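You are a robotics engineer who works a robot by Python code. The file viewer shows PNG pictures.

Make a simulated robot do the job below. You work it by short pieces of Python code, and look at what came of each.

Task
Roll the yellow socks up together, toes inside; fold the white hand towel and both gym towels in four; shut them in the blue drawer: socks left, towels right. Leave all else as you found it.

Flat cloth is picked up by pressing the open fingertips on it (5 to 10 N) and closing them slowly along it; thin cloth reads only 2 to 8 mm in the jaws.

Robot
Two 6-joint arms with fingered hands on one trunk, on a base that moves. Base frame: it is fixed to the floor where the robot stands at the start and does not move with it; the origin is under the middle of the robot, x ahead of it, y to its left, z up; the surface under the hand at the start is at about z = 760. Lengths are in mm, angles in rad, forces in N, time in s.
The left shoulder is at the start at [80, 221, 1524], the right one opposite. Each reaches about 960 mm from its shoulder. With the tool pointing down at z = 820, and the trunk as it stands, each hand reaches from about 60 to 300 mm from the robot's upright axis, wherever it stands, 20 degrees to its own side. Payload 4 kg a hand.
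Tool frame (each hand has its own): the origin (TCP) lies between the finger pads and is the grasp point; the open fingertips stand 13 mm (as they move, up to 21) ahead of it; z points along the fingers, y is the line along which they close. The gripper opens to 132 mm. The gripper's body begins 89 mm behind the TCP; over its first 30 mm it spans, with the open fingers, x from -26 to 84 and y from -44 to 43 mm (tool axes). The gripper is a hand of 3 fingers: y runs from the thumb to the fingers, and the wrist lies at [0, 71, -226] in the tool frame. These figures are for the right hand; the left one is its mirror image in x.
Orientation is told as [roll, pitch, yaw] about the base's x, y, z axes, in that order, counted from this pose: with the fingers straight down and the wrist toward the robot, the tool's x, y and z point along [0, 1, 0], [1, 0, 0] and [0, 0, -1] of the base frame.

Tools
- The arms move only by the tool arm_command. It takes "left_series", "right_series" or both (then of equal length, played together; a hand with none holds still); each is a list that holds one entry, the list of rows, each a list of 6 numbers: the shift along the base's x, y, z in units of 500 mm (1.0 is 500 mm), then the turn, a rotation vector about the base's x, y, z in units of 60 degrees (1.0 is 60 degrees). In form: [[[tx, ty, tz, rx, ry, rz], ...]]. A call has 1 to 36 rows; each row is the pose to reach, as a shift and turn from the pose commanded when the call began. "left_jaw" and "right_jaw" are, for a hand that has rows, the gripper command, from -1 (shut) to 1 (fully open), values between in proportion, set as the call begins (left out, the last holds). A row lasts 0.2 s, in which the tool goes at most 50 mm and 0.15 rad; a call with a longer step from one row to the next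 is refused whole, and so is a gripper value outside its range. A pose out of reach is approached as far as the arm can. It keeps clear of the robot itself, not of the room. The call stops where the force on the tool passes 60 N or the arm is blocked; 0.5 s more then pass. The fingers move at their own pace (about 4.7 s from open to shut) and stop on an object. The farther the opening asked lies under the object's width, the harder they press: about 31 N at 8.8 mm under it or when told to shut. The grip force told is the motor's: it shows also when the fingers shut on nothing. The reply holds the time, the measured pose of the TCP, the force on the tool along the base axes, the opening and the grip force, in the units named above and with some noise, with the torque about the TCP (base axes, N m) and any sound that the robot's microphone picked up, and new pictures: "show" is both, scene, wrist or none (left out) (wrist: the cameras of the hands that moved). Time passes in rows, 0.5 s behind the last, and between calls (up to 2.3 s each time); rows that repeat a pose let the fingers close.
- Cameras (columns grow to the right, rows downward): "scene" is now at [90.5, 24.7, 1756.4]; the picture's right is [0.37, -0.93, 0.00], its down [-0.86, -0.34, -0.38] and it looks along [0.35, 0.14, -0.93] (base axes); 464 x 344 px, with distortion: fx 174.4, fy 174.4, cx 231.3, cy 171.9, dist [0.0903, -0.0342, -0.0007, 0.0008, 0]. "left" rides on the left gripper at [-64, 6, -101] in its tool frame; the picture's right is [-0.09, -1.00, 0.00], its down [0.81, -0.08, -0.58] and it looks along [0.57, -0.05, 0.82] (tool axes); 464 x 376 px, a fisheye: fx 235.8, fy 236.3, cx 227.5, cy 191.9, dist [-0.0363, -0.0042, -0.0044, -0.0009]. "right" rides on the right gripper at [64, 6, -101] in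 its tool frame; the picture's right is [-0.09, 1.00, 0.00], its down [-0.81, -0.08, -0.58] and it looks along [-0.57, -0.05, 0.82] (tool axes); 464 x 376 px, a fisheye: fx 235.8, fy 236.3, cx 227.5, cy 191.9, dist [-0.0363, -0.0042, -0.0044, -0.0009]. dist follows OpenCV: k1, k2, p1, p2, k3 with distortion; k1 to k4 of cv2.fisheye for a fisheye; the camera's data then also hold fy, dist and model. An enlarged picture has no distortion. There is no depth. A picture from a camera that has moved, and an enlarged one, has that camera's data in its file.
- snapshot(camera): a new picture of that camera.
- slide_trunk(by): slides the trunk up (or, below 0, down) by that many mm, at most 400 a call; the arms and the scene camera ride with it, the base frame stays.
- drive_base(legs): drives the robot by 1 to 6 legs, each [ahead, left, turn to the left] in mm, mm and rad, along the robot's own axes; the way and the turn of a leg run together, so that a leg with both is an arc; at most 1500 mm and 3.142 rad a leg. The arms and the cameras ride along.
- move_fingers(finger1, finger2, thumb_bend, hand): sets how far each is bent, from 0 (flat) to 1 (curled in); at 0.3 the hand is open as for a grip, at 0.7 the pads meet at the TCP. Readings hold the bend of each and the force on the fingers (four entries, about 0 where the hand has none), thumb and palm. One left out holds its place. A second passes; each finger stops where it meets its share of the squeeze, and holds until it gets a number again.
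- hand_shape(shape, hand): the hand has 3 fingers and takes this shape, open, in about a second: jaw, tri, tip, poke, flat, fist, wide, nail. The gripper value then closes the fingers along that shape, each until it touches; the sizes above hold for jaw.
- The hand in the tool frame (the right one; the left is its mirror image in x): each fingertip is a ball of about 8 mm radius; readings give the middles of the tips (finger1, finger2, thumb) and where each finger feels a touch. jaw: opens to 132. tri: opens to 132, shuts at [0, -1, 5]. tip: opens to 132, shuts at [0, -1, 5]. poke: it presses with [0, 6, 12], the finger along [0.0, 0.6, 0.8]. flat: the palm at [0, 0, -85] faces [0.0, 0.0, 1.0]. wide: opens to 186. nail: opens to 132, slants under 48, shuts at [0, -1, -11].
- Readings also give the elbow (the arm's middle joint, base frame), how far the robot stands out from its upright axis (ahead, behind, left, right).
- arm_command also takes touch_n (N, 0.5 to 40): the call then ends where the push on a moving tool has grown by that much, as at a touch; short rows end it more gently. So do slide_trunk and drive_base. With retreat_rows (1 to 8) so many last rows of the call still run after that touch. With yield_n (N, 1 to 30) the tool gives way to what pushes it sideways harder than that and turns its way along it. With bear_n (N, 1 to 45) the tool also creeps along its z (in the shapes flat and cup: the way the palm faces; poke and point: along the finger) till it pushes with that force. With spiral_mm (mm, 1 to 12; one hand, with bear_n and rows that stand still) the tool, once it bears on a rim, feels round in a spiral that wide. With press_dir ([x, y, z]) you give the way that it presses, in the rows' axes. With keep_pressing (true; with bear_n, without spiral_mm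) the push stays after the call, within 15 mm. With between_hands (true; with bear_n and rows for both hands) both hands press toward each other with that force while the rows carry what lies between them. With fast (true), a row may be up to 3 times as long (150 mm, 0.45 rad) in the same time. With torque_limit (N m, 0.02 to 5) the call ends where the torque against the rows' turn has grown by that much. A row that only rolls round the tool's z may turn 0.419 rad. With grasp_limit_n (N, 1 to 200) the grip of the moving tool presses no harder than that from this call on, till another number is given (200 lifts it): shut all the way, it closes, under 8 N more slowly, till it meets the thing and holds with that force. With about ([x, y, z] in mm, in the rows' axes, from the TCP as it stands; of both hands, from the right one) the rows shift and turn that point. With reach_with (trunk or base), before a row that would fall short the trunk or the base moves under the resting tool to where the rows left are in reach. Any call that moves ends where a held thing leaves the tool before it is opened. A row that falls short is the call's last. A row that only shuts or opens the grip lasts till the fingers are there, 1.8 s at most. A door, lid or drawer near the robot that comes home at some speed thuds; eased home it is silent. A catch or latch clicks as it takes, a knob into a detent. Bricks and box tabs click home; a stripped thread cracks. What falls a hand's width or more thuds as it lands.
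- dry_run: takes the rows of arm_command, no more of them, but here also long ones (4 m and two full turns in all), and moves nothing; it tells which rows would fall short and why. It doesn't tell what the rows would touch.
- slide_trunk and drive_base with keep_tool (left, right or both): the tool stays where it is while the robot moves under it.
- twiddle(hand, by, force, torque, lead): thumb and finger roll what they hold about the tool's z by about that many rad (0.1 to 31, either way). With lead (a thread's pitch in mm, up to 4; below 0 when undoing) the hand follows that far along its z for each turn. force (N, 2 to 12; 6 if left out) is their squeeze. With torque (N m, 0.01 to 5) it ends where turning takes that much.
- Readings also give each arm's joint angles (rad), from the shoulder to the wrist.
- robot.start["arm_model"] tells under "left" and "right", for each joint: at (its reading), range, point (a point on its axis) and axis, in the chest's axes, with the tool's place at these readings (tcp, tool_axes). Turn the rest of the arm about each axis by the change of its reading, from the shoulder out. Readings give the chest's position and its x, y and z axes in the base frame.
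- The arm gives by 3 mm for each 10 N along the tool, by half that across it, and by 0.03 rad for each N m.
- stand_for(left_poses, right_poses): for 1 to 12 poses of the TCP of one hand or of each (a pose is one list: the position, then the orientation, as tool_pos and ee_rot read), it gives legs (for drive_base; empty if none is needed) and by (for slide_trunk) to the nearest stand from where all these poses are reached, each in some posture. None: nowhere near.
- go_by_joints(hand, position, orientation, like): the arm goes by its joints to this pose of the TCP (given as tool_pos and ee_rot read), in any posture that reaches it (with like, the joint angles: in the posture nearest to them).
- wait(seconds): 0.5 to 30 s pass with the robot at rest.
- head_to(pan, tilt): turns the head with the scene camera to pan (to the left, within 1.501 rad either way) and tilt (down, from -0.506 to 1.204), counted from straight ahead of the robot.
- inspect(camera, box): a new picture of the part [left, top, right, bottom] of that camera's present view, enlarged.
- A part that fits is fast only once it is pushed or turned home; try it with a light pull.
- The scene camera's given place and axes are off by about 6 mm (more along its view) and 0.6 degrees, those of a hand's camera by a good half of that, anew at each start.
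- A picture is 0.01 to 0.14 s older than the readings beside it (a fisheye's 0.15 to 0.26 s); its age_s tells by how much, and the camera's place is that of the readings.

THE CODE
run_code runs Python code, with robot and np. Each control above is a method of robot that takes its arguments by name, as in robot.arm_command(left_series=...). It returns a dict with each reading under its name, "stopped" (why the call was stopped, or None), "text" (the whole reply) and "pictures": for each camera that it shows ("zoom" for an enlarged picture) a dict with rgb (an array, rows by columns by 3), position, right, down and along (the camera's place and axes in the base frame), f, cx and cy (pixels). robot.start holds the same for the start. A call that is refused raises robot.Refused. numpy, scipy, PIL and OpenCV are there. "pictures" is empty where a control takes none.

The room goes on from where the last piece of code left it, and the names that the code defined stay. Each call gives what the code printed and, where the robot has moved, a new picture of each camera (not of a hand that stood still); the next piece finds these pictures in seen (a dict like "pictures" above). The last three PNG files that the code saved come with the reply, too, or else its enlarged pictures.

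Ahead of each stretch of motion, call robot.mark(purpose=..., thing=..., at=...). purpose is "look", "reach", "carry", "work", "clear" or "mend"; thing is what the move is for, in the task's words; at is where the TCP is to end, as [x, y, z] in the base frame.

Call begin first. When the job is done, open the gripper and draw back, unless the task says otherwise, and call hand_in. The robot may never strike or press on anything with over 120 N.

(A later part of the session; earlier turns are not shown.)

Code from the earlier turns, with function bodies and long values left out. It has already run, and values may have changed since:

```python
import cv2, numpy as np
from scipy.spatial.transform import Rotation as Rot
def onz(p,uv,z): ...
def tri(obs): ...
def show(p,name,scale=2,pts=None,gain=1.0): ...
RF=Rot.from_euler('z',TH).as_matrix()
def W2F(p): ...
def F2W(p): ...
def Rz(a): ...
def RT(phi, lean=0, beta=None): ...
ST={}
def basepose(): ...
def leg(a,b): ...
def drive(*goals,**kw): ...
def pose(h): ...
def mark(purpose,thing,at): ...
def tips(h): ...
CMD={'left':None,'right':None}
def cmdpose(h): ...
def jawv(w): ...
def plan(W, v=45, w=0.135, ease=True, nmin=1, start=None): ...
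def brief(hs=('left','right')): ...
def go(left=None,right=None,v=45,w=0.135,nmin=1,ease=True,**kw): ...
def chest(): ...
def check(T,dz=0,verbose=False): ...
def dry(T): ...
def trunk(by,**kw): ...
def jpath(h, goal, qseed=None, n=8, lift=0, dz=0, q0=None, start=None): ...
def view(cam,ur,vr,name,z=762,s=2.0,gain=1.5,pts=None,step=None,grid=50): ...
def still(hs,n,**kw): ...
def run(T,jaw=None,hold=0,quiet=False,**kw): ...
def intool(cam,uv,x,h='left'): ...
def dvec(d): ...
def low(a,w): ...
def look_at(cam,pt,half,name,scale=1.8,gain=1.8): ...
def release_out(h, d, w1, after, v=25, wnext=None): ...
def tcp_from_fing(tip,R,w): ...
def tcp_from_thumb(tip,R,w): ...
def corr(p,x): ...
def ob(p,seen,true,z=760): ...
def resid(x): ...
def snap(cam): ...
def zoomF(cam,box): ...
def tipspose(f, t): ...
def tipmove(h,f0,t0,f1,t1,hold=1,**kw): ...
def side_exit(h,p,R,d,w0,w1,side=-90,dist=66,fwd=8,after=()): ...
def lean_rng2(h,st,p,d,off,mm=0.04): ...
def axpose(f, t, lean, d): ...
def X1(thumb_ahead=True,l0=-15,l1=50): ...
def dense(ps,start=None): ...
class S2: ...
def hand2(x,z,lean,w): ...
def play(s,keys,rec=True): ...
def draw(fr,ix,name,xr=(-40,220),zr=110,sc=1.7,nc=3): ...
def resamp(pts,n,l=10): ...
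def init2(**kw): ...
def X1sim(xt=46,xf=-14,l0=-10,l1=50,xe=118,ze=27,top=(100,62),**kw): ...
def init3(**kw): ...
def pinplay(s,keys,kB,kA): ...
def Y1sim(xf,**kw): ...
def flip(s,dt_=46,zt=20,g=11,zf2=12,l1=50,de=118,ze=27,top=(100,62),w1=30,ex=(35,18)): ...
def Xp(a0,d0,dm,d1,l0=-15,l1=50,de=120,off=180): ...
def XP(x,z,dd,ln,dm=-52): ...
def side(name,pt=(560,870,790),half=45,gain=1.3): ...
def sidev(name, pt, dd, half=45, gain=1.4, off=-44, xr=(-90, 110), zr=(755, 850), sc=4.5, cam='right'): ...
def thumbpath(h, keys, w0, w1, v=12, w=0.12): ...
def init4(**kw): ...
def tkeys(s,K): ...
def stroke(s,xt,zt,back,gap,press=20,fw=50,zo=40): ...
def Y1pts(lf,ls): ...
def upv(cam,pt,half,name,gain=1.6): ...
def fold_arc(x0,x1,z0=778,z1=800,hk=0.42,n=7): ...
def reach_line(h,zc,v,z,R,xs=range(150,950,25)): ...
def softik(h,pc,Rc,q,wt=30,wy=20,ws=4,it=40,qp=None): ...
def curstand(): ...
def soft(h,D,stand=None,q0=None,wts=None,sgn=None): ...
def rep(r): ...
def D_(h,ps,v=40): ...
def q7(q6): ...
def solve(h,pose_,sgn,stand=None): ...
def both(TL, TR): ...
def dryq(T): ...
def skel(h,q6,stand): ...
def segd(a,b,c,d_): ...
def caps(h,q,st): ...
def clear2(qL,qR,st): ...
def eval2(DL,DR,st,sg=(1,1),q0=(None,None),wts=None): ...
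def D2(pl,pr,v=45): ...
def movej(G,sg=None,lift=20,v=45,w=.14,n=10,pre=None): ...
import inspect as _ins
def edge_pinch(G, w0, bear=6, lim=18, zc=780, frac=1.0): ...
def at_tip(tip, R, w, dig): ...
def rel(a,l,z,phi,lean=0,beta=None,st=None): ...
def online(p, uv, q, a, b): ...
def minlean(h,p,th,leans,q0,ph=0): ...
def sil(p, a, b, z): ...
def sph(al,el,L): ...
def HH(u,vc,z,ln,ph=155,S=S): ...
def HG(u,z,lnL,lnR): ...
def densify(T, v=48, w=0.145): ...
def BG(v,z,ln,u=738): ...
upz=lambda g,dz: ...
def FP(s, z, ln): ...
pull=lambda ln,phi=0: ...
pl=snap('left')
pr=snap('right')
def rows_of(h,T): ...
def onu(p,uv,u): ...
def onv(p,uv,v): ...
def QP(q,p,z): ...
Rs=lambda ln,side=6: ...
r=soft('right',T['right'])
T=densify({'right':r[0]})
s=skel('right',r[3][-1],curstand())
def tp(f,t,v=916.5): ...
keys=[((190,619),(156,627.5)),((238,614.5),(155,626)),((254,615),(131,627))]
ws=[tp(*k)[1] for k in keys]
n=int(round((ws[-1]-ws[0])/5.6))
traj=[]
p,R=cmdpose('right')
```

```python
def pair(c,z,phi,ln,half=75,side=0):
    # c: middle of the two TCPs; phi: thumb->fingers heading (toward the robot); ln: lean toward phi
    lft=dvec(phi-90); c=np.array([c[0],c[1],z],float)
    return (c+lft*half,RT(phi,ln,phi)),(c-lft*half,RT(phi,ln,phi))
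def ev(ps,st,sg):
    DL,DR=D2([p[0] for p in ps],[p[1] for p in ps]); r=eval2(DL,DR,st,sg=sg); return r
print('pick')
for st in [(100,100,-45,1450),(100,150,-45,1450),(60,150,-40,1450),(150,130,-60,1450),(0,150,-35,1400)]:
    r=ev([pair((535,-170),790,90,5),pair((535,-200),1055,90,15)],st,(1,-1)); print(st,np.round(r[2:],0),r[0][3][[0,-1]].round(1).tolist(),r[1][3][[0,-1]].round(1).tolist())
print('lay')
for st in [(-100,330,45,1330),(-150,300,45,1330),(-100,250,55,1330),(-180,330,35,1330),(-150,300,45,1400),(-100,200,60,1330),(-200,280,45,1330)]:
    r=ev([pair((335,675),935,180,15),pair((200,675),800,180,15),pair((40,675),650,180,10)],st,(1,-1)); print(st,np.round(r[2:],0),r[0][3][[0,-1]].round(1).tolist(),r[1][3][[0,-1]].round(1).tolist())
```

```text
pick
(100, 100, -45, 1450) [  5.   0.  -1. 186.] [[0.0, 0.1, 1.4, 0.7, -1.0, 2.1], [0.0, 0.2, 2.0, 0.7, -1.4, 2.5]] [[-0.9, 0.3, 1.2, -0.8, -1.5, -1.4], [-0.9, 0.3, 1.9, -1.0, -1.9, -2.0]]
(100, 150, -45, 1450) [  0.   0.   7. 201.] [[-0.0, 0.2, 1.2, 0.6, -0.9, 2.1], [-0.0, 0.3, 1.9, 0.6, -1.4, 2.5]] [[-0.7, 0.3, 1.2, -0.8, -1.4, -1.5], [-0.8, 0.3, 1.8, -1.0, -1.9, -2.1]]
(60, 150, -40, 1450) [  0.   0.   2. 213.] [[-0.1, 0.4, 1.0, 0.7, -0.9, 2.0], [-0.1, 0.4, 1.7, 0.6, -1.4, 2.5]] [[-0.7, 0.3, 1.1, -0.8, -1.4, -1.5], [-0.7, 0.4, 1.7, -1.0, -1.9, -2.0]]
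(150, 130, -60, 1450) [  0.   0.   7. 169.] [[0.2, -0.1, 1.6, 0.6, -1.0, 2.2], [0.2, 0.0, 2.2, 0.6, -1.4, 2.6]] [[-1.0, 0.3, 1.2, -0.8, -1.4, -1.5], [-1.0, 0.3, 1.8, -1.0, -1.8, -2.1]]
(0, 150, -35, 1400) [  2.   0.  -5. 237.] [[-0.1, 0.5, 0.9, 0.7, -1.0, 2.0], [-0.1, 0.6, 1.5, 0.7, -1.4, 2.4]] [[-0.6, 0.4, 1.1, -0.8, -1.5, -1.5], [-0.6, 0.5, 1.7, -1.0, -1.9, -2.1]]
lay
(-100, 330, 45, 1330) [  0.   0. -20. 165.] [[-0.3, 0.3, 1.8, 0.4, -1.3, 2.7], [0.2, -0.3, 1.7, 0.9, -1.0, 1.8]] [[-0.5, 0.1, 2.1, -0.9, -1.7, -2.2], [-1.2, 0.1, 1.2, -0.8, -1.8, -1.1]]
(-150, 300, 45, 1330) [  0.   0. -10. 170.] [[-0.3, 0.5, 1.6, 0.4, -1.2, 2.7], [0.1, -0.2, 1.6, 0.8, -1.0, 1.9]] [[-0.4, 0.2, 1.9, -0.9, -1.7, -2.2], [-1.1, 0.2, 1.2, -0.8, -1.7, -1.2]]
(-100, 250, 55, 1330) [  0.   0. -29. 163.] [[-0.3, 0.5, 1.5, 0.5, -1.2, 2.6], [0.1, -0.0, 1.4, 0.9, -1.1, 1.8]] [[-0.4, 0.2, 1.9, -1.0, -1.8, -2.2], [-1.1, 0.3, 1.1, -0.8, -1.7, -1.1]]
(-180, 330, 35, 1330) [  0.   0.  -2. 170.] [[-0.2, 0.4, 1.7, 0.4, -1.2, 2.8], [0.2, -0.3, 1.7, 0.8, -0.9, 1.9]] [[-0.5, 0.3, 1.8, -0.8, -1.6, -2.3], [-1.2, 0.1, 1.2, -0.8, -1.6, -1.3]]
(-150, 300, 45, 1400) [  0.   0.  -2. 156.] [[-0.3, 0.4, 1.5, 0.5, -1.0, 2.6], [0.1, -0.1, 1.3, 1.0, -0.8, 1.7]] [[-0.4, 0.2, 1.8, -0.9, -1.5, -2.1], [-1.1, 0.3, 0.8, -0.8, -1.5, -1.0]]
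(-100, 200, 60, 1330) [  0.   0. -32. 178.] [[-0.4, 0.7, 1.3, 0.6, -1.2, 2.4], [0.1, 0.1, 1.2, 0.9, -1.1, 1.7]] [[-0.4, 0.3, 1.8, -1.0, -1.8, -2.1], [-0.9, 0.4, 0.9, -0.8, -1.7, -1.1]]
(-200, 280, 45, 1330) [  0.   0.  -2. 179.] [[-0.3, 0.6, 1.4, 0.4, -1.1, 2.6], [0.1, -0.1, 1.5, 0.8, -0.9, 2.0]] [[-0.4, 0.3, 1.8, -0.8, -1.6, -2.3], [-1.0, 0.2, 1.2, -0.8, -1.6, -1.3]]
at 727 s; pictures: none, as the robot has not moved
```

```python
print('cone R',onz(pr,np.array([(216,184),(232,195),(228,208)]),5).round(0).tolist())
print('cone L',onz(pl,np.array([(20,172),(42,168),(48,195),(33,205)]),5).round(0).tolist(), tri([(pr,(193,222)),(pl,(6,213))]))
def pair(c,z,phi,ln,half=88,side=8):
    lft=dvec(phi-90); c=np.array([c[0],c[1],z],float); out=[]
    for s in (1,-1):
        ax_=np.cross([0,0,1],lft*s)
        out.append((c+lft*half*s,Rot.from_rotvec(ax_*np.radians(side)).as_matrix()@RT(phi,ln,phi)))
    return out
print('pick')
for st in [(100,150,-45,1450),(130,150,-55,1450),(150,150,-65,1450),(130,180,-55,1420)]:
    r=ev([pair((535,-170),790,90,5),pair((535,-200),1055,90,15)],st,(1,-1)); print(st,np.round(r[2:],0),r[0][3][[0,-1]].round(1).tolist(),r[1][3][[0,-1]].round(1).tolist())
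print('lay')
for st in [(-150,300,45,1330),(-150,330,35,1330),(-150,330,35,1380),(-130,340,30,1380),(-130,340,20,1380)]:
    r=ev([pair((335,675),935,180,15),pair((200,675),800,180,15),pair((40,675),650,180,10)],st,(1,-1)); print(st,np.round(r[2:],0),r[0][3][[0,-1]].round(1).tolist(),r[1][3][[0,-1]].round(1).tolist())
```

```text
cone R [[-660.0, 487.0, 5.0], [-573.0, 390.0, 5.0], [-671.0, 303.0, 5.0]]
cone L [[-793.0, 408.0, 5.0], [-667.0, 482.0, 5.0], [-598.0, 371.0, 5.0], [-673.0, 279.0, 5.0]] (array([-692.5 ,  377.9 ,  283.86]), [7.228961308211558, 7.228961308211542])
pick
(100, 150, -45, 1450) [  0.   0.  59. 201.] [[0.0, 0.3, 1.1, 0.8, -1.0, 2.1], [0.0, 0.3, 1.8, 0.7, -1.4, 2.6]] [[-0.7, 0.1, 1.3, -0.8, -1.4, -1.4], [-0.8, 0.2, 1.9, -1.0, -1.8, -2.0]]
(130, 150, -55, 1450) [  0.   0.  61. 186.] [[0.2, 0.1, 1.3, 0.7, -1.0, 2.2], [0.2, 0.2, 2.0, 0.7, -1.5, 2.6]] [[-0.9, 0.1, 1.3, -0.8, -1.3, -1.5], [-0.9, 0.2, 1.9, -1.0, -1.8, -2.0]]
(150, 150, -65, 1450) [  0.   0.  57. 170.] [[0.4, -0.0, 1.5, 0.7, -1.1, 2.2], [0.4, 0.1, 2.1, 0.7, -1.5, 2.6]] [[-1.0, 0.2, 1.3, -0.8, -1.3, -1.5], [-1.0, 0.3, 1.9, -0.9, -1.7, -2.0]]
(130, 180, -55, 1420) [  0.   0.  70. 194.] [[0.1, 0.2, 1.4, 0.7, -1.1, 2.3], [0.1, 0.3, 1.9, 0.7, -1.5, 2.7]] [[-0.8, 0.1, 1.4, -0.8, -1.3, -1.6], [-0.8, 0.3, 2.0, -1.0, -1.8, -2.1]]
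lay
(-150, 300, 45, 1330) [  0.   0.  23. 191.] [[-0.2, 0.5, 1.5, 0.6, -1.2, 2.7], [0.2, -0.1, 1.5, 0.9, -1.1, 1.9]] [[-0.4, 0.1, 2.0, -0.8, -1.6, -2.2], [-1.1, 0.0, 1.3, -0.8, -1.6, -1.1]]
(-150, 330, 35, 1330) [  0.   0.  18. 188.] [[-0.1, 0.4, 1.7, 0.5, -1.3, 2.8], [0.4, -0.2, 1.6, 0.9, -1.1, 1.9]] [[-0.5, 0.2, 2.0, -0.8, -1.6, -2.2], [-1.2, 0.0, 1.4, -0.9, -1.6, -1.1]]
(-150, 330, 35, 1380) [  0.   0.  31. 173.] [[-0.1, 0.3, 1.6, 0.5, -1.2, 2.7], [0.4, -0.2, 1.4, 1.0, -1.0, 1.8]] [[-0.5, 0.1, 1.9, -0.8, -1.5, -2.1], [-1.2, 0.1, 1.1, -0.9, -1.5, -1.0]]
(-130, 340, 30, 1380) [  0.   0.  13. 161.] [[0.0, 0.2, 1.8, 0.5, -1.2, 2.7], [0.6, -0.3, 1.5, 1.0, -1.1, 1.7]] [[-0.6, 0.1, 1.9, -0.8, -1.5, -2.1], [-1.4, 0.1, 1.1, -0.9, -1.5, -1.0]]
(-130, 340, 20, 1380) [  0.   0. -10. 138.] [[0.2, 0.1, 1.9, 0.6, -1.2, 2.7], [0.9, -0.3, 1.5, 0.9, -1.2, 1.6]] [[-0.8, 0.2, 1.8, -0.8, -1.4, -2.1], [-1.4, 0.2, 1.0, -0.9, -1.4, -1.0]]
at 727 s; pictures: none, as the robot has not moved
```

```python
def arcpts(a,b,n=25):
    l=leg(a,b); out=[]
    for s in np.linspace(0,1,n):
        th_=l[2]*s
        if abs(l[2])<1e-6: d=np.array([l[0]*s,l[1]*s])
        else: d=np.array([[np.sin(th_),np.cos(th_)-1],[1-np.cos(th_),np.sin(th_)]])@np.array(l[:2])/l[2]
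        q=np.array(a[:2])+Rz(a[2])[:2,:2]@d; out.append((q[0],q[1],a[2]+np.degrees(th_)))
    return out
def bdist(st,pt,x0=-290,x1=235,y=250,r=80):
    q=(np.array(pt,float)-st[:2])@Rz(st[2])[:2,:2]; dx=max(x0+r-q[0],0,q[0]-(x1-r)); dy=max(abs(q[1])-(y-r),0); return np.hypot(dx,dy)-r
def bcheck(*sts):
    P=[p for a,b in zip(sts[:-1],sts[1:]) for p in arcpts(a,b)]
    legs=[(390,345),(395,375),(435,340),(395,-490)]; cone=[(-573,390),(-660,487),(-671,303),(-620,345),(-615,440)]
    dr=[(u,487) for u in range(-60,380,20)]+[(-60,v) for v in range(487,1030,20)]
    return dict(end=np.round(P[-1]),leg=round(min(bdist(s,p) for s in P for p in legs)),cone=round(min(bdist(s,p) for s in P for p in cone)),col=round(min(bdist(s,p,-290,40,135,20) for s in P for p in dr)))
b=basepose()
for pk in [(110,135,-48),(80,120,-45),(60,110,-42)]:
    r=ev([pair((535,-170),790,90,5),pair((535,-200),1055,90,15)],pk+(1430,),(1,-1))
    print(pk,bcheck(b,pk),bcheck(pk,(-160,310,42)),np.round(r[2:]))
```

```text
(110, 135, -48) {'end': array([110., 135., -48.]), 'leg': -12, 'cone': 322, 'col': 55} {'end': array([-160.,  310.,   42.]), 'leg': 30, 'cone': 91, 'col': 34} [  0.   0.  57. 192.]
(80, 120, -45) {'end': array([ 80., 120., -45.]), 'leg': 15, 'cone': 323, 'col': 75} {'end': array([-160.,  310.,   42.]), 'leg': 57, 'cone': 91, 'col': 56} [  0.   0.  45. 193.]
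(60, 110, -42) {'end': array([ 60., 110., -42.]), 'leg': 19, 'cone': 324, 'col': 81} {'end': array([-160.,  310.,   42.]), 'leg': 77, 'cone': 91, 'col': 65} [  1.   0.  37. 196.]
at 727 s; pictures: none, as the robot has not moved
```

```python
PK=(90,125,-48)
print(bcheck(b,(-10,220,20),PK),bcheck(PK,(-160,310,42)))
def carry_to(pose_,stA,stB):
    # the pose at stand A that rides to pose_ at stand B
    Rd=Rz(stA[2]-stB[2]); return (Rd@(pose_[0]-[stB[0],stB[1],stB[3]])+[stA[0],stA[1],stA[3]],Rd@pose_[1])
cs=curstand(); stA=(b[0],b[1],b[2],cs[3]+180); stB=PK+(cs[3]+180,)
pp=pair((535,-150),880,90,5)
GL,GR=[carry_to(x,stA,stB) for x in pp]; print(GL[0].round(),GR[0].round())
mark('reach','white hand towel',(447,-165,790))
trunk(180)
T=movej({'left':GL,'right':GR},sg={'left':1,'right':-1},lift={'left':0,'right':0},n=14)
T=densify(T); print(len(T['left']),dryq(T))
for h in T: print(h,np.array([p for p,_ in T[h]])[::3].round(0).tolist())
r=eval2(T['left'],T['right'],curstand(),q0=(ST['left_joint angles'],ST['right_joint angles'])); print(r[2:])
```

```text
{'end': array([ 90., 125., -48.]), 'leg': 56, 'cone': 238, 'col': 64} {'end': array([-160.,  310.,   42.]), 'leg': 47, 'cone': 91, 'col': 47}
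[-12. 924. 880.] [ 79. 773. 880.]
trunk None [-38.1, 329.1, 1431.4]
30 ['every row is in reach']
left [[-71.0, 890.0, 1064.0], [-56.0, 936.0, 1069.0], [-54.0, 976.0, 1069.0], [-63.0, 1007.0, 1059.0], [-75.0, 1025.0, 1038.0], [-86.0, 1029.0, 1007.0], [-89.0, 1020.0, 971.0], [-82.0, 999.0, 935.0], [-62.0, 971.0, 905.0], [-31.0, 939.0, 885.0]]
right [[194.0, 895.0, 951.0], [187.0, 915.0, 937.0], [171.0, 928.0, 933.0], [147.0, 933.0, 931.0], [118.0, 928.0, 929.0], [90.0, 912.0, 922.0], [67.0, 887.0, 911.0], [54.0, 856.0, 898.0], [54.0, 822.0, 886.0], [68.0, 789.0, 880.0]]
(np.float64(0.3596209414753933), np.float64(0.0013616666158202317), np.float64(46.21240618856123), np.float64(189.61761722482353))
at 730 s; pictures: scene, right, left
```

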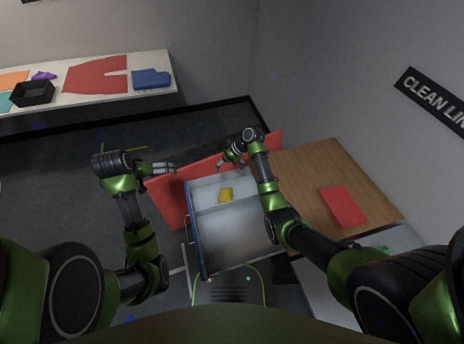

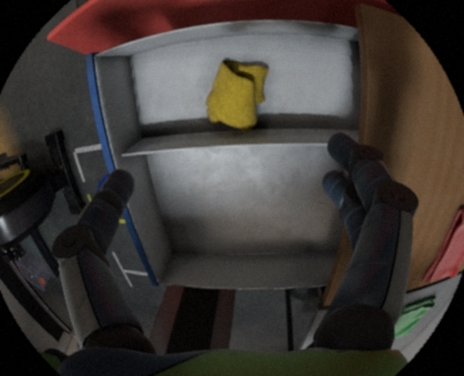

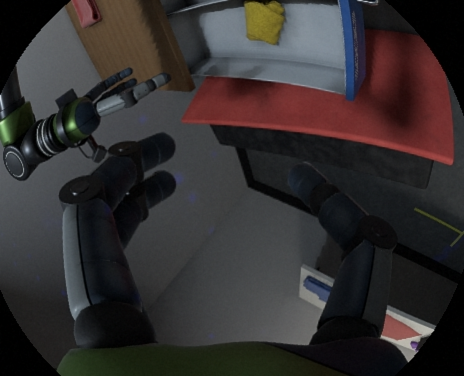

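```python
run(T,jaw={'left':72,'right':72},quiet=True)
drive((-10,220,20),PK); CMD['left']=CMD['right']=None; brief()
view('scene',(330,740),(-620,-60),'a.png',z=780,s=1.65,gain=1.1)
show(snap('left'),'b.png',2,gain=1.2); show(snap('right'),'c.png',2,gain=1.2)
```

```text
drive [[-106.54  -46.82   -0.93]
 [ 127.36  -72.15   -1.19]] stopped None -> [ 82.4 124.  -50.2]
  left p [ 601.7 -170.6  880.7] y [ 0.03  1.   -0.09] z [-0.15 -0.08 -0.99] F [-2.4  0.3 -0.4] w 70.9 g 0.0 tipz [870.6 873.4 880.2] ff [0.0, 0.1, 0.1, 0.1, 0.0, 0.1] q [ 0.16  0.15  1.62  0.68 -1.35  2.3 ]
  right p [ 427.1 -163.9  880.6] y [ 0.05  0.99 -0.09] z [ 0.13 -0.09 -0.99] F [-0.4  0.5 -0.8] w 70.9 g 0.1 tipz [870.3 873.4 880.3] ff [0.0, 0.0, 0.0, 0.0, 0.0, 0.1] q [-0.89  0.14  1.63 -0.8  -1.66 -1.58]
at 743 s; pictures: scene, right, left, a.png, b.png, c.png
```

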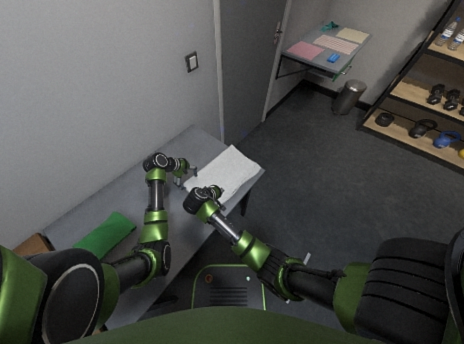

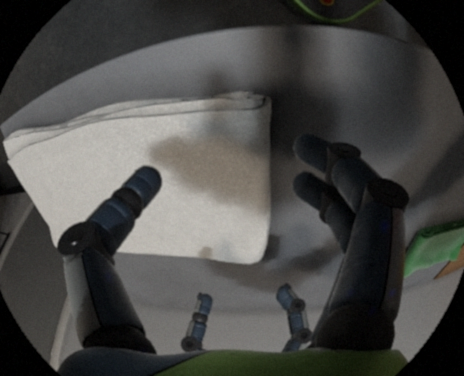

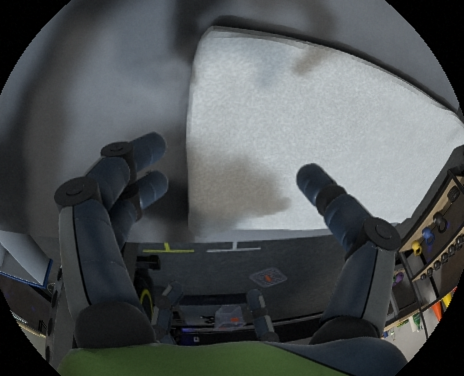

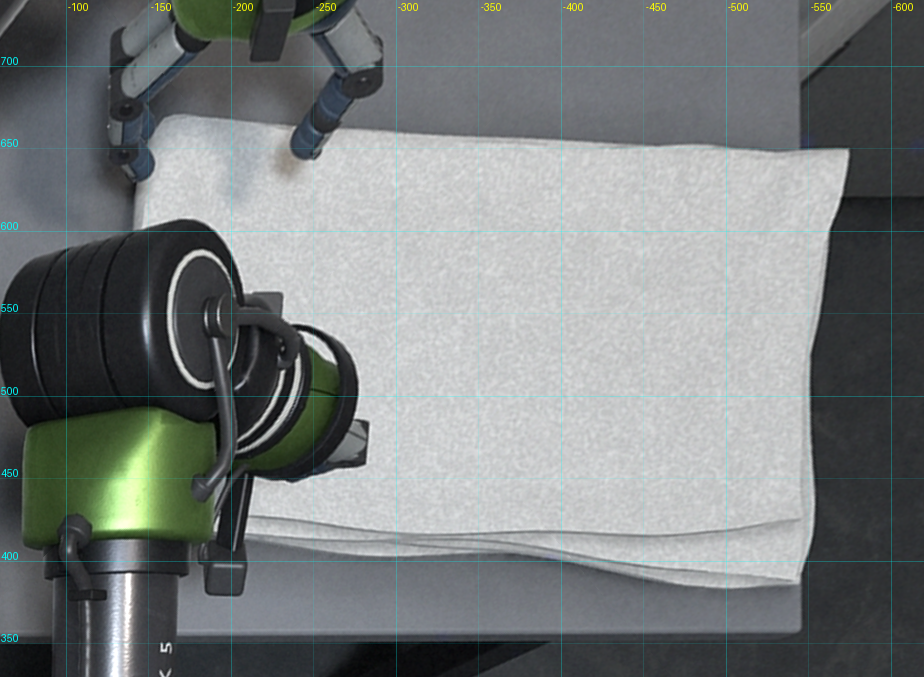

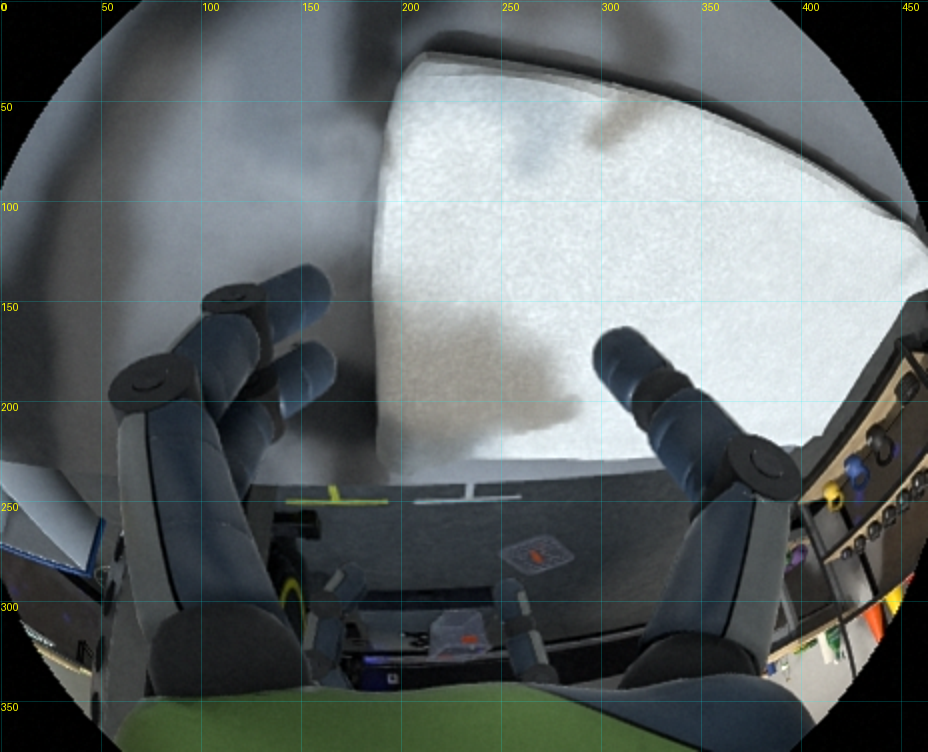

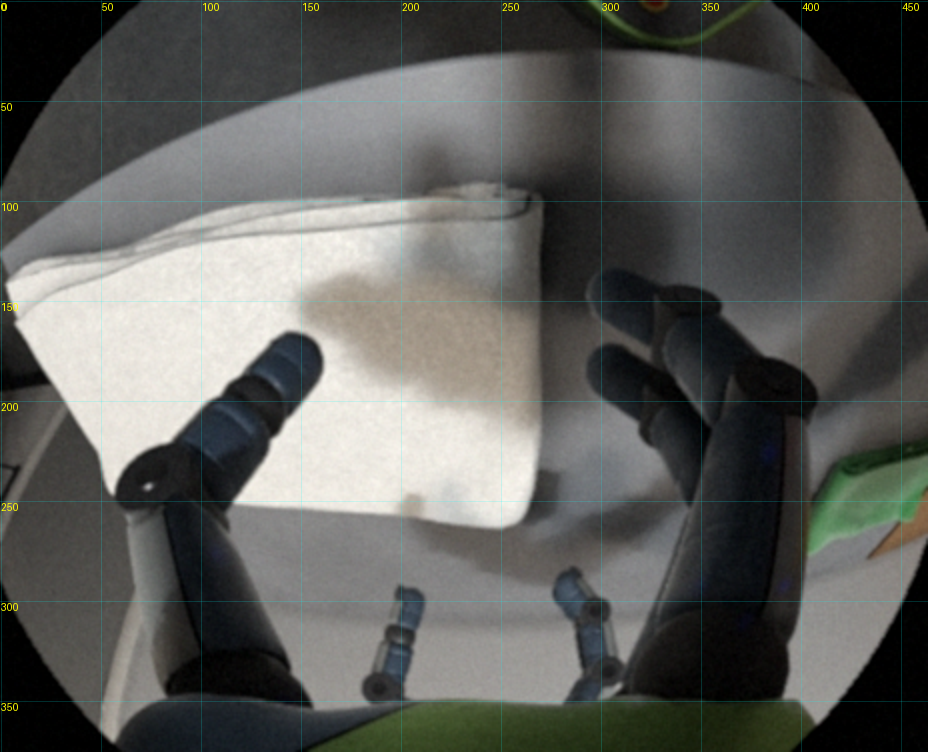

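```python
view('right',(370,700),(-300,-80),'a.png',z=778,s=2.8,gain=1.2)
view('left',(370,700),(-300,-80),'b.png',z=778,s=2.8,gain=1.1)
Z=zoomF('right',[200,70,290,140]); show(Z,'c.png',2,gain=1.3)
pl=snap('left'); pr=snap('right')
print(tri([(pl,(207,33)),(pr,(258,259))]), tri([(pl,(192,232)),(pr,(266,103))]))
```

```text
(array([ 664.85, -158.78,  786.18]), [0.9252938432371313, 0.9252938432371292]) (array([ 425.57, -139.68,  782.77]), [0.8739943702427196, 0.8739943702426529])
at 743 s; pictures: a.png, b.png, c.png
```

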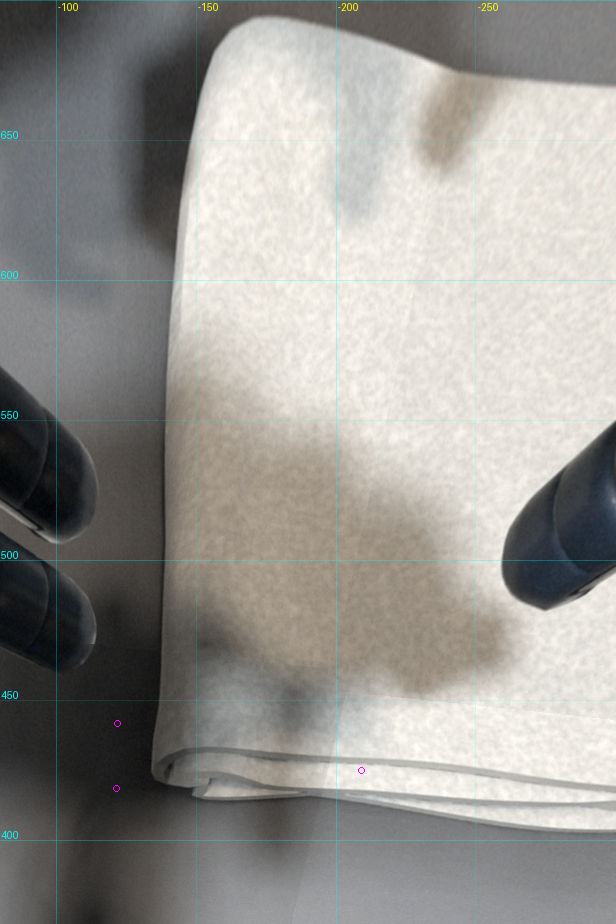

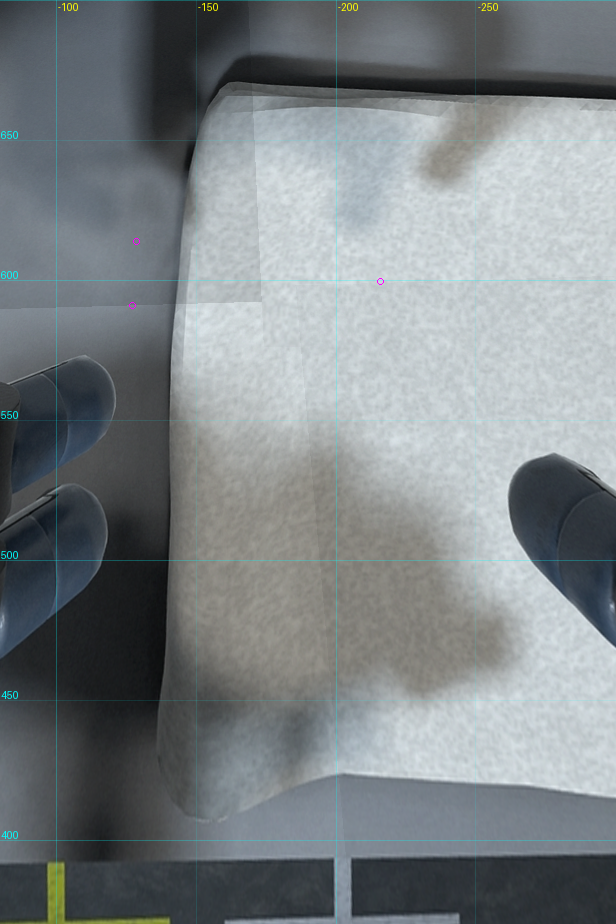

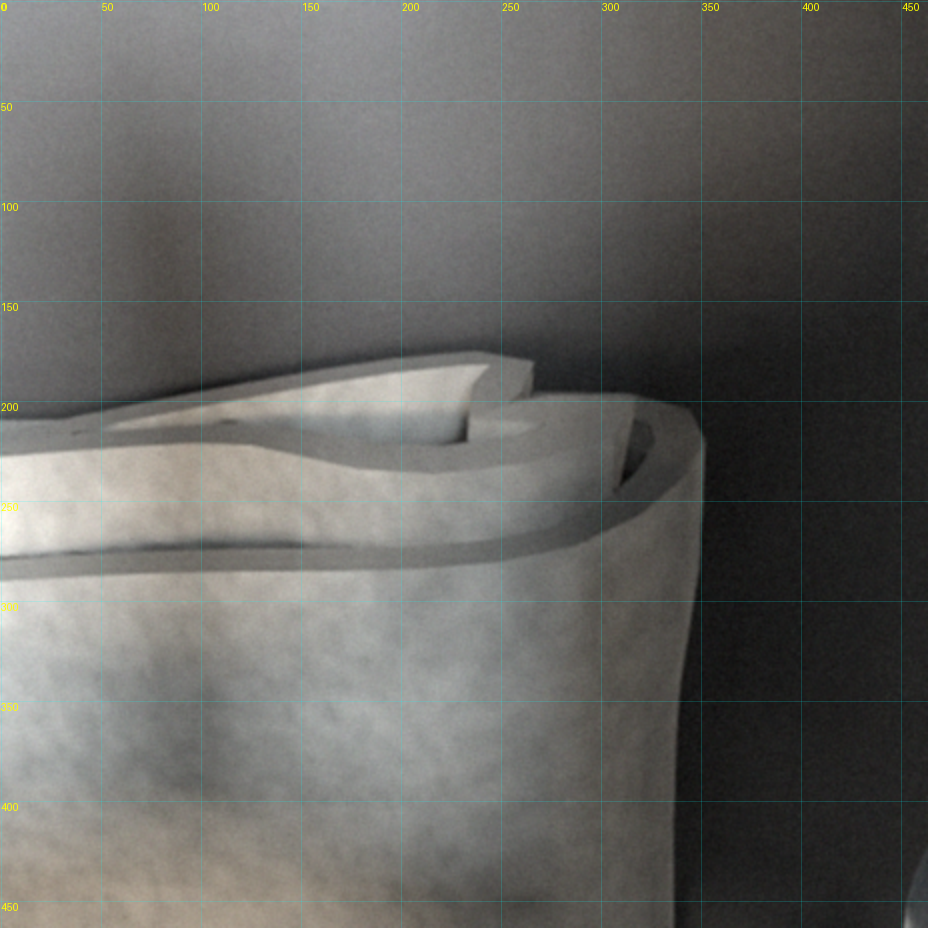

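```python
PH=87.0; yv=dvec(PH)
def hpose(s,thumb_xy,w,dz,zt,side=8,ph=None):
    # s=+1 left hand, -1 right hand; thumb tip at thumb_xy, zt; fingertips dz lower
    ph=PH if ph is None else ph
    ln=np.degrees(np.arcsin(dz/(w+16))); ax_=np.cross([0,0,1],dvec(ph-90)*s)
    R=Rot.from_rotvec(ax_*np.radians(side)).as_matrix()@RT(ph,ln,ph)
    return at_tip((thumb_xy[0],thumb_xy[1],zt),R,w,-1)
TH={'left':(620,-147-71),'right':(457,-137-71)}; SG={'left':1,'right':-1}
W={h:[hpose(SG[h],TH[h],71,9,815,6),hpose(SG[h],TH[h],71,9,787,6)] for h in TH}
T=plan(W,v=18); r=eval2(T['left'],T['right'],curstand(),q0=(ST['left_joint angles'],ST['right_joint angles'])); print(r[2:],dryq(T))
mark('reach','white hand towel',W['right'][-1][0])
run(T,quiet=True)
still(['left','right'],3,bear_n=7)
print(tips('left').round(1),tips('right').round(1))
show(snap('left'),'b.png',1.6,gain=1.2); show(snap('right'),'c.png',1.6,gain=1.2)
```

```text
Traceback (most recent call last):
  File "code319", line 10, in <module>
    T=plan(W,v=18); r=eval2(T['left'],T['right'],curstand(),q0=(ST['left_joint angles'],ST['right_joint angles'])); print(r[2:],dryq(T))
                                                 ~~~~~~~~^^
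  File "code141", line 13, in curstand
    o,_=chest(); return (o[0],o[1],basepose()[2],o[2])
                                   ~~~~~~~~^^
  File "code13", line 10, in basepose
    return p[0],p[1],np.degrees(np.arctan2(ax[1],ax[0])-TH)
                                ~~~~~~~~~~~~~~~~~~~~~~~^~~
TypeError: unsupported operand type(s) for -: 'float' and 'dict'
at 743 s; pictures: none, as the robot has not moved
```

```python
THB=TH
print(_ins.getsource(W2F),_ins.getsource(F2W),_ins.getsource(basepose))
import types
used={}
for n,f in list(globals().items()):
    if isinstance(f,types.FunctionType):
        def names(c):
            s=set(c.co_names)
            for k in c.co_consts:
                if isinstance(k,types.CodeType): s|=names(k)
            return s
        for g in names(f.__code__):
            if g in globals() and not isinstance(globals()[g],(types.FunctionType,types.ModuleType,type)): used.setdefault(g,[]).append(n)
for g,v in used.items(): print(g,type(globals()[g]).__name__,v[:6])
```

```text
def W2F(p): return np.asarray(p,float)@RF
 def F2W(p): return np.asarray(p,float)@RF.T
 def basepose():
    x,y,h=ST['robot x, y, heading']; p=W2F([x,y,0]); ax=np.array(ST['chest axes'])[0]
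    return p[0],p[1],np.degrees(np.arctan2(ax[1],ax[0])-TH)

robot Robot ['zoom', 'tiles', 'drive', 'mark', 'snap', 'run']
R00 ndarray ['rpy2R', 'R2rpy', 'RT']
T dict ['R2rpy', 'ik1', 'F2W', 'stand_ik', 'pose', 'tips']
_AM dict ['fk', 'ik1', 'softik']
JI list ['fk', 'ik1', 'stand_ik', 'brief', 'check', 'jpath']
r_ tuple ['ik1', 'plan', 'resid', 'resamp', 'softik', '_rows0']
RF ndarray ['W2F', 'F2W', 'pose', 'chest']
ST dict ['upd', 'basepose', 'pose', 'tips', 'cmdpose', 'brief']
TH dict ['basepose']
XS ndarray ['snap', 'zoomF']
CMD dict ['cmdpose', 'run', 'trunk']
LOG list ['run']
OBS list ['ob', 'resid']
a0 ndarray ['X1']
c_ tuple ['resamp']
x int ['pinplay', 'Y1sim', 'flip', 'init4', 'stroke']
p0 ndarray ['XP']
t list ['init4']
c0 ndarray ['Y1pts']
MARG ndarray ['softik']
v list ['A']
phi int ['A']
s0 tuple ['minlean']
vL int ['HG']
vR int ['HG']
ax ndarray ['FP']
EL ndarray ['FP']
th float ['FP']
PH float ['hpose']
at 743 s; pictures: none, as the robot has not moved
```

```python
TH=float(np.arctan2(RF[1,0],RF[0,0])); print(np.degrees(TH),basepose())
assert abs(basepose()[2]+50.2)<0.2
W={h:[hpose(SG[h],THB[h],71,9,815,6),hpose(SG[h],THB[h],71,9,787,6)] for h in THB}
T=plan(W,v=18); r=eval2(T['left'],T['right'],curstand(),q0=(ST['left_joint angles'],ST['right_joint angles'])); d=dryq(T); print(r[2:],d)
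assert r[4]>15 and d==['every row is in reach']
mark('reach','white hand towel',W['right'][-1][0])
run(T,quiet=True)
still(['left','right'],3,bear_n=7)
print(tips('left').round(1),tips('right').round(1))
show(snap('left'),'b.png',1.6,gain=1.2); show(snap('right'),'c.png',1.6,gain=1.2)
```

```text
10.999999999999998 (np.float64(82.36623085794365), np.float64(123.96130047017068), np.float64(-50.184186865442))
(np.float64(0.10989077547603097), np.float64(0.002524015854139632), np.float64(20.235300269379493), np.float64(184.14355730692796)) ['every row is in reach']
  note: ['left_mean force: [-1.9, 0.28, 2.07]', 'left_touch: [[-15.7, 46.2, 13.8], -, -]', 'right_mean force: [-0.53, 0.81, 1.2]', 'right_touch: [[16.6, 44.6, 13.6], -, -]']
  left p [ 621.3 -175.2  780.5] y [ 0.04  0.99 -0.1 ] z [-0.11 -0.1  -0.99] F [-1.7  1.2  4.9] w 71.1 g 0.0 tipz [769.6 772.1 780.6] ff [3.0, 0.0, 0.0, 0.0, 0.0, 0.0] q [ 0.18  0.2   1.26  0.76 -1.1   2.04]
  right p [ 459.9 -165.1  781.1] y [ 0.06  0.99 -0.1 ] z [ 0.1  -0.11 -0.99] F [-0.7  0.4  3.2] w 71.1 g 0.1 tipz [770.5 772.8 781.5] ff [1.6, 0.0, 0.0, 0.0, 0.0, 0.0] q [-0.89  0.28  1.15 -0.82 -1.45 -1.35]
[[ 633.5 -132.1  769.6]
 [ 610.9 -132.   772.1]
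 [ 618.6 -220.5  780.6]] [[ 451.4 -122.7  770.5]
 [ 474.8 -123.4  772.8]
 [ 457.2 -210.3  781.5]]
at 746 s; pictures: scene, right, left, b.png, c.png
```

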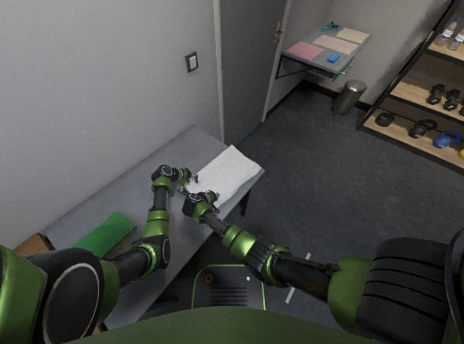

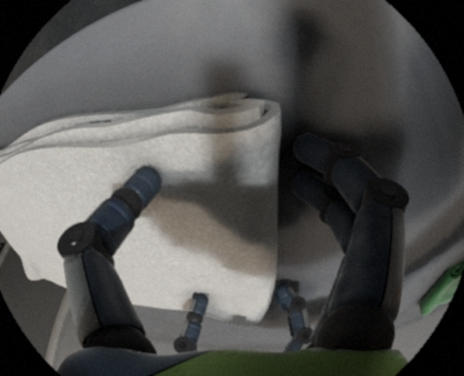

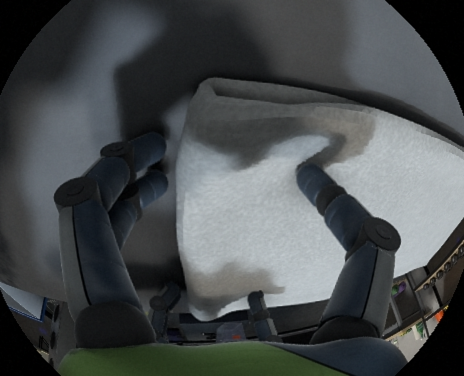

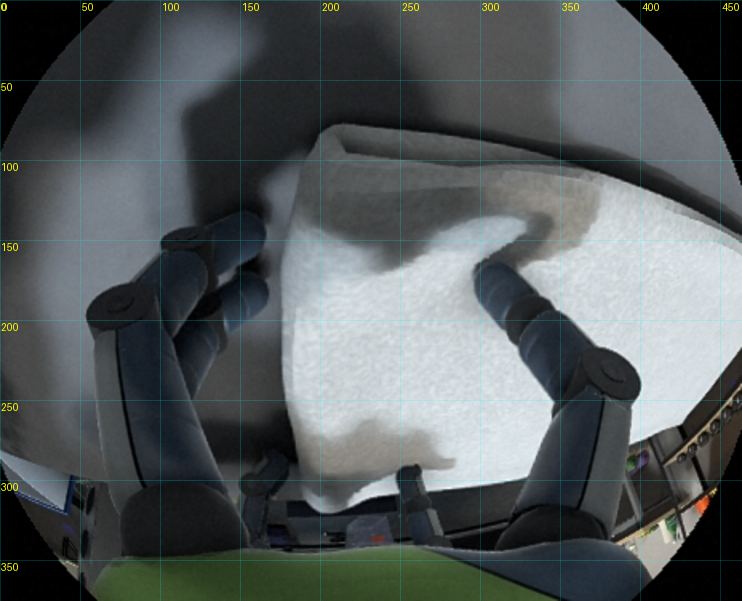

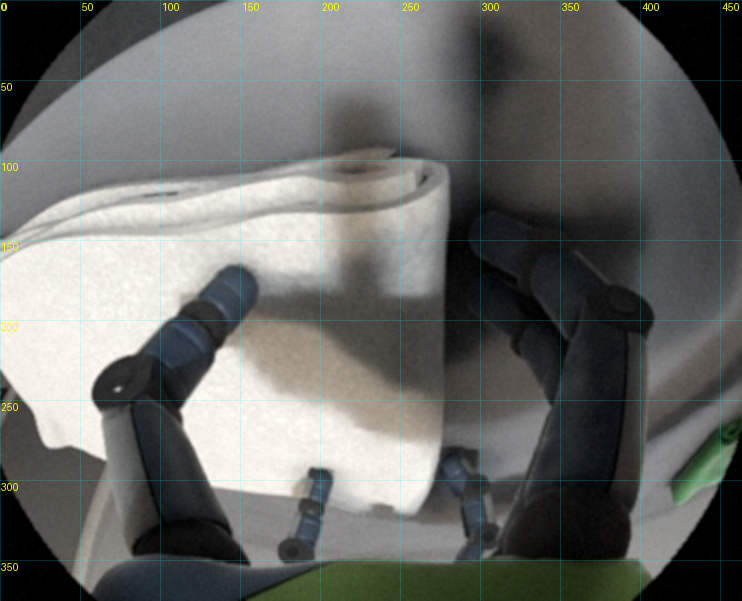

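```python
T={}
for h in THB:
    t=tips(h)[2]; n=12
    T[h]=[hpose(SG[h],t[:2],max(14,71-5.6*(i+1)),7,t[2]-2,6) for i in range(n)]
r=eval2(T['left'],T['right'],curstand(),q0=(ST['left_joint angles'],ST['right_joint angles'])); print(r[2:])
run(T,hold=2,bear_n=7,jaw={'left':0,'right':0},grasp_limit_n=22)
show(snap('left'),'b.png',2,gain=1.3); show(snap('right'),'c.png',2,gain=1.3)
```

```text
(np.float64(0.10581398643245289), np.float64(0.001243831518713348), np.float64(21.3318626628066), np.float64(185.53035535338438))
  note: ['left_mean force: [-3.47, 1.89, 6.14]', 'left_touch: [[-15.8, 7.6, 15.9], -, -]', 'right_mean force: [0.85, 3.17, 4.85]', 'right_touch: [[16.3, 7.1, 16.1], -, -]']
  left p [ 619.  -204.9  779.1] y [ 0.03  0.97 -0.24] z [-0.12 -0.23 -0.97] F [-2.9  1.7  4.5] w 13.9 g 19.6 tipz [768.7 772.1 780.5] ff [0.7, 0.0, 0.0, 0.1, 0.0, 0.0] q [ 0.17  0.21  1.2   0.93 -1.02  1.92]
  right p [ 458.6 -194.3  779.3] y [ 0.07  0.97 -0.23] z [ 0.09 -0.24 -0.97] F [1.3 3.3 5.6] w 19.6 g 12.6 tipz [769.8 771.3 782.3] ff [2.7, 0.0, 0.1, 0.1, 0.0, 0.0] q [-0.89  0.3   1.07 -0.95 -1.44 -1.29]
at 750 s; pictures: scene, right, left, b.png, c.png
```

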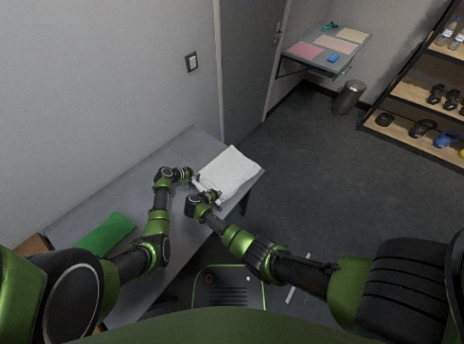

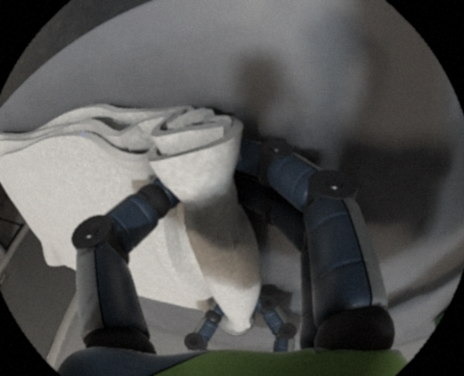

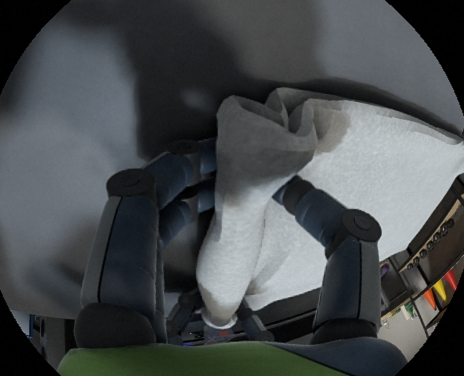

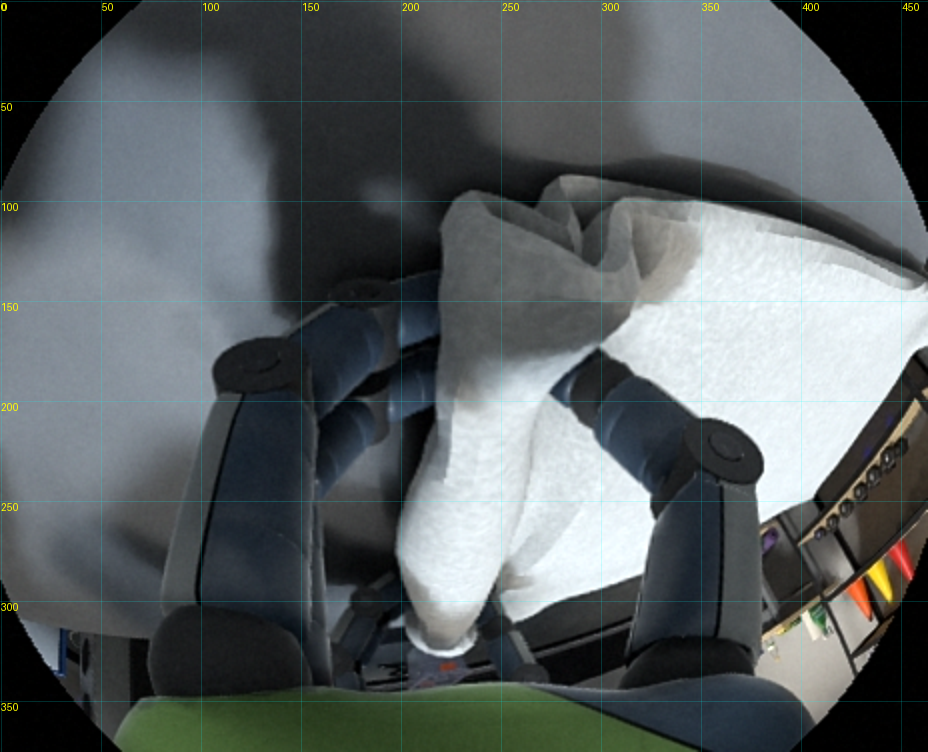

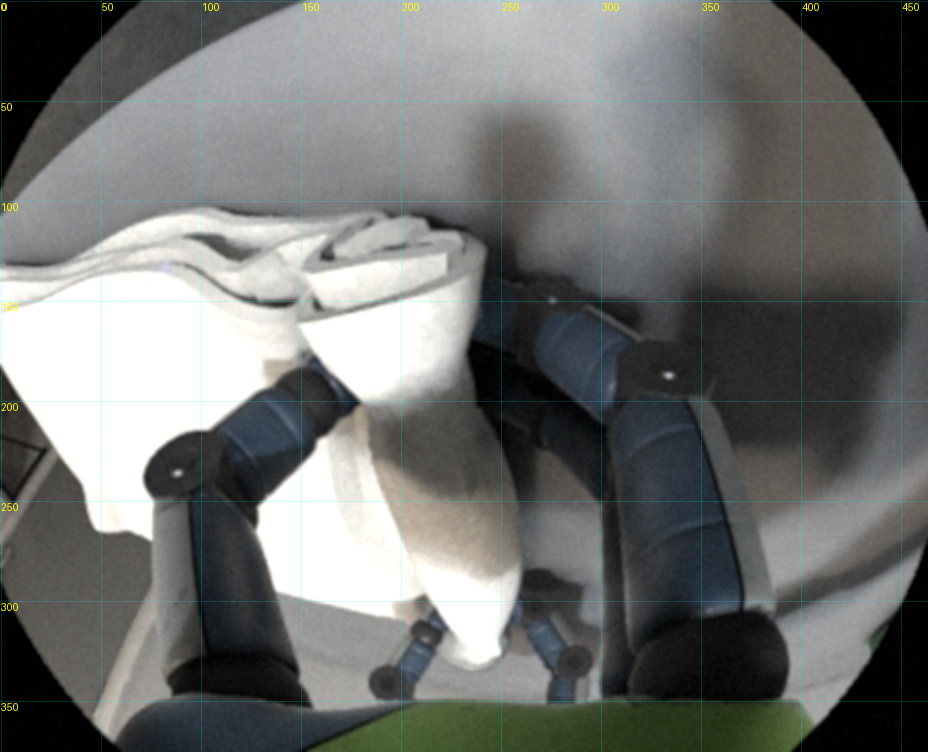

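```python
pL,RL_=pose('left'); pR,RR_=pose('right'); CMD['left']=CMD['right']=None
mark('carry','white hand towel',(45,595,650))
go(left=[(pL+[0,-2,25],RL_),(pL+[0,-12,80],RL_)],right=[(pR+[0,-2,25],RR_),(pR+[0,-12,80],RR_)],v=16)
show(snap('left'),'b.png',2,gain=1.3); show(snap('right'),'c.png',2,gain=1.3)
look_at('scene',(520,-300,790),50,'a.png',scale=2,gain=1.1)
```

```text
left p [ 618.4 -216.9  857.8] y [ 0.03  0.97 -0.23] z [-0.12 -0.23 -0.97] F [-3.8  0.1 -1.2] w 14.1 g 10.2 tipz [849.2 852.1 859. ] ff [0.0, 0.1, 0.1, 0.1, 0.0, 0.1] q [ 0.15  0.2   1.46  0.82 -1.16  2.15]
  right p [ 458.  -207.1  857.6] y [ 0.07  0.97 -0.23] z [ 0.09 -0.24 -0.97] F [ 1.   0.5 -1.8] w 18.9 g 10.1 tipz [849.3 852.4 860.2] ff [0.1, 0.1, 0.0, 0.0, 0.0, 0.0] q [-0.86  0.26  1.37 -0.94 -1.57 -1.51]
at 752 s; pictures: scene, right, left, b.png, c.png, a.png
```

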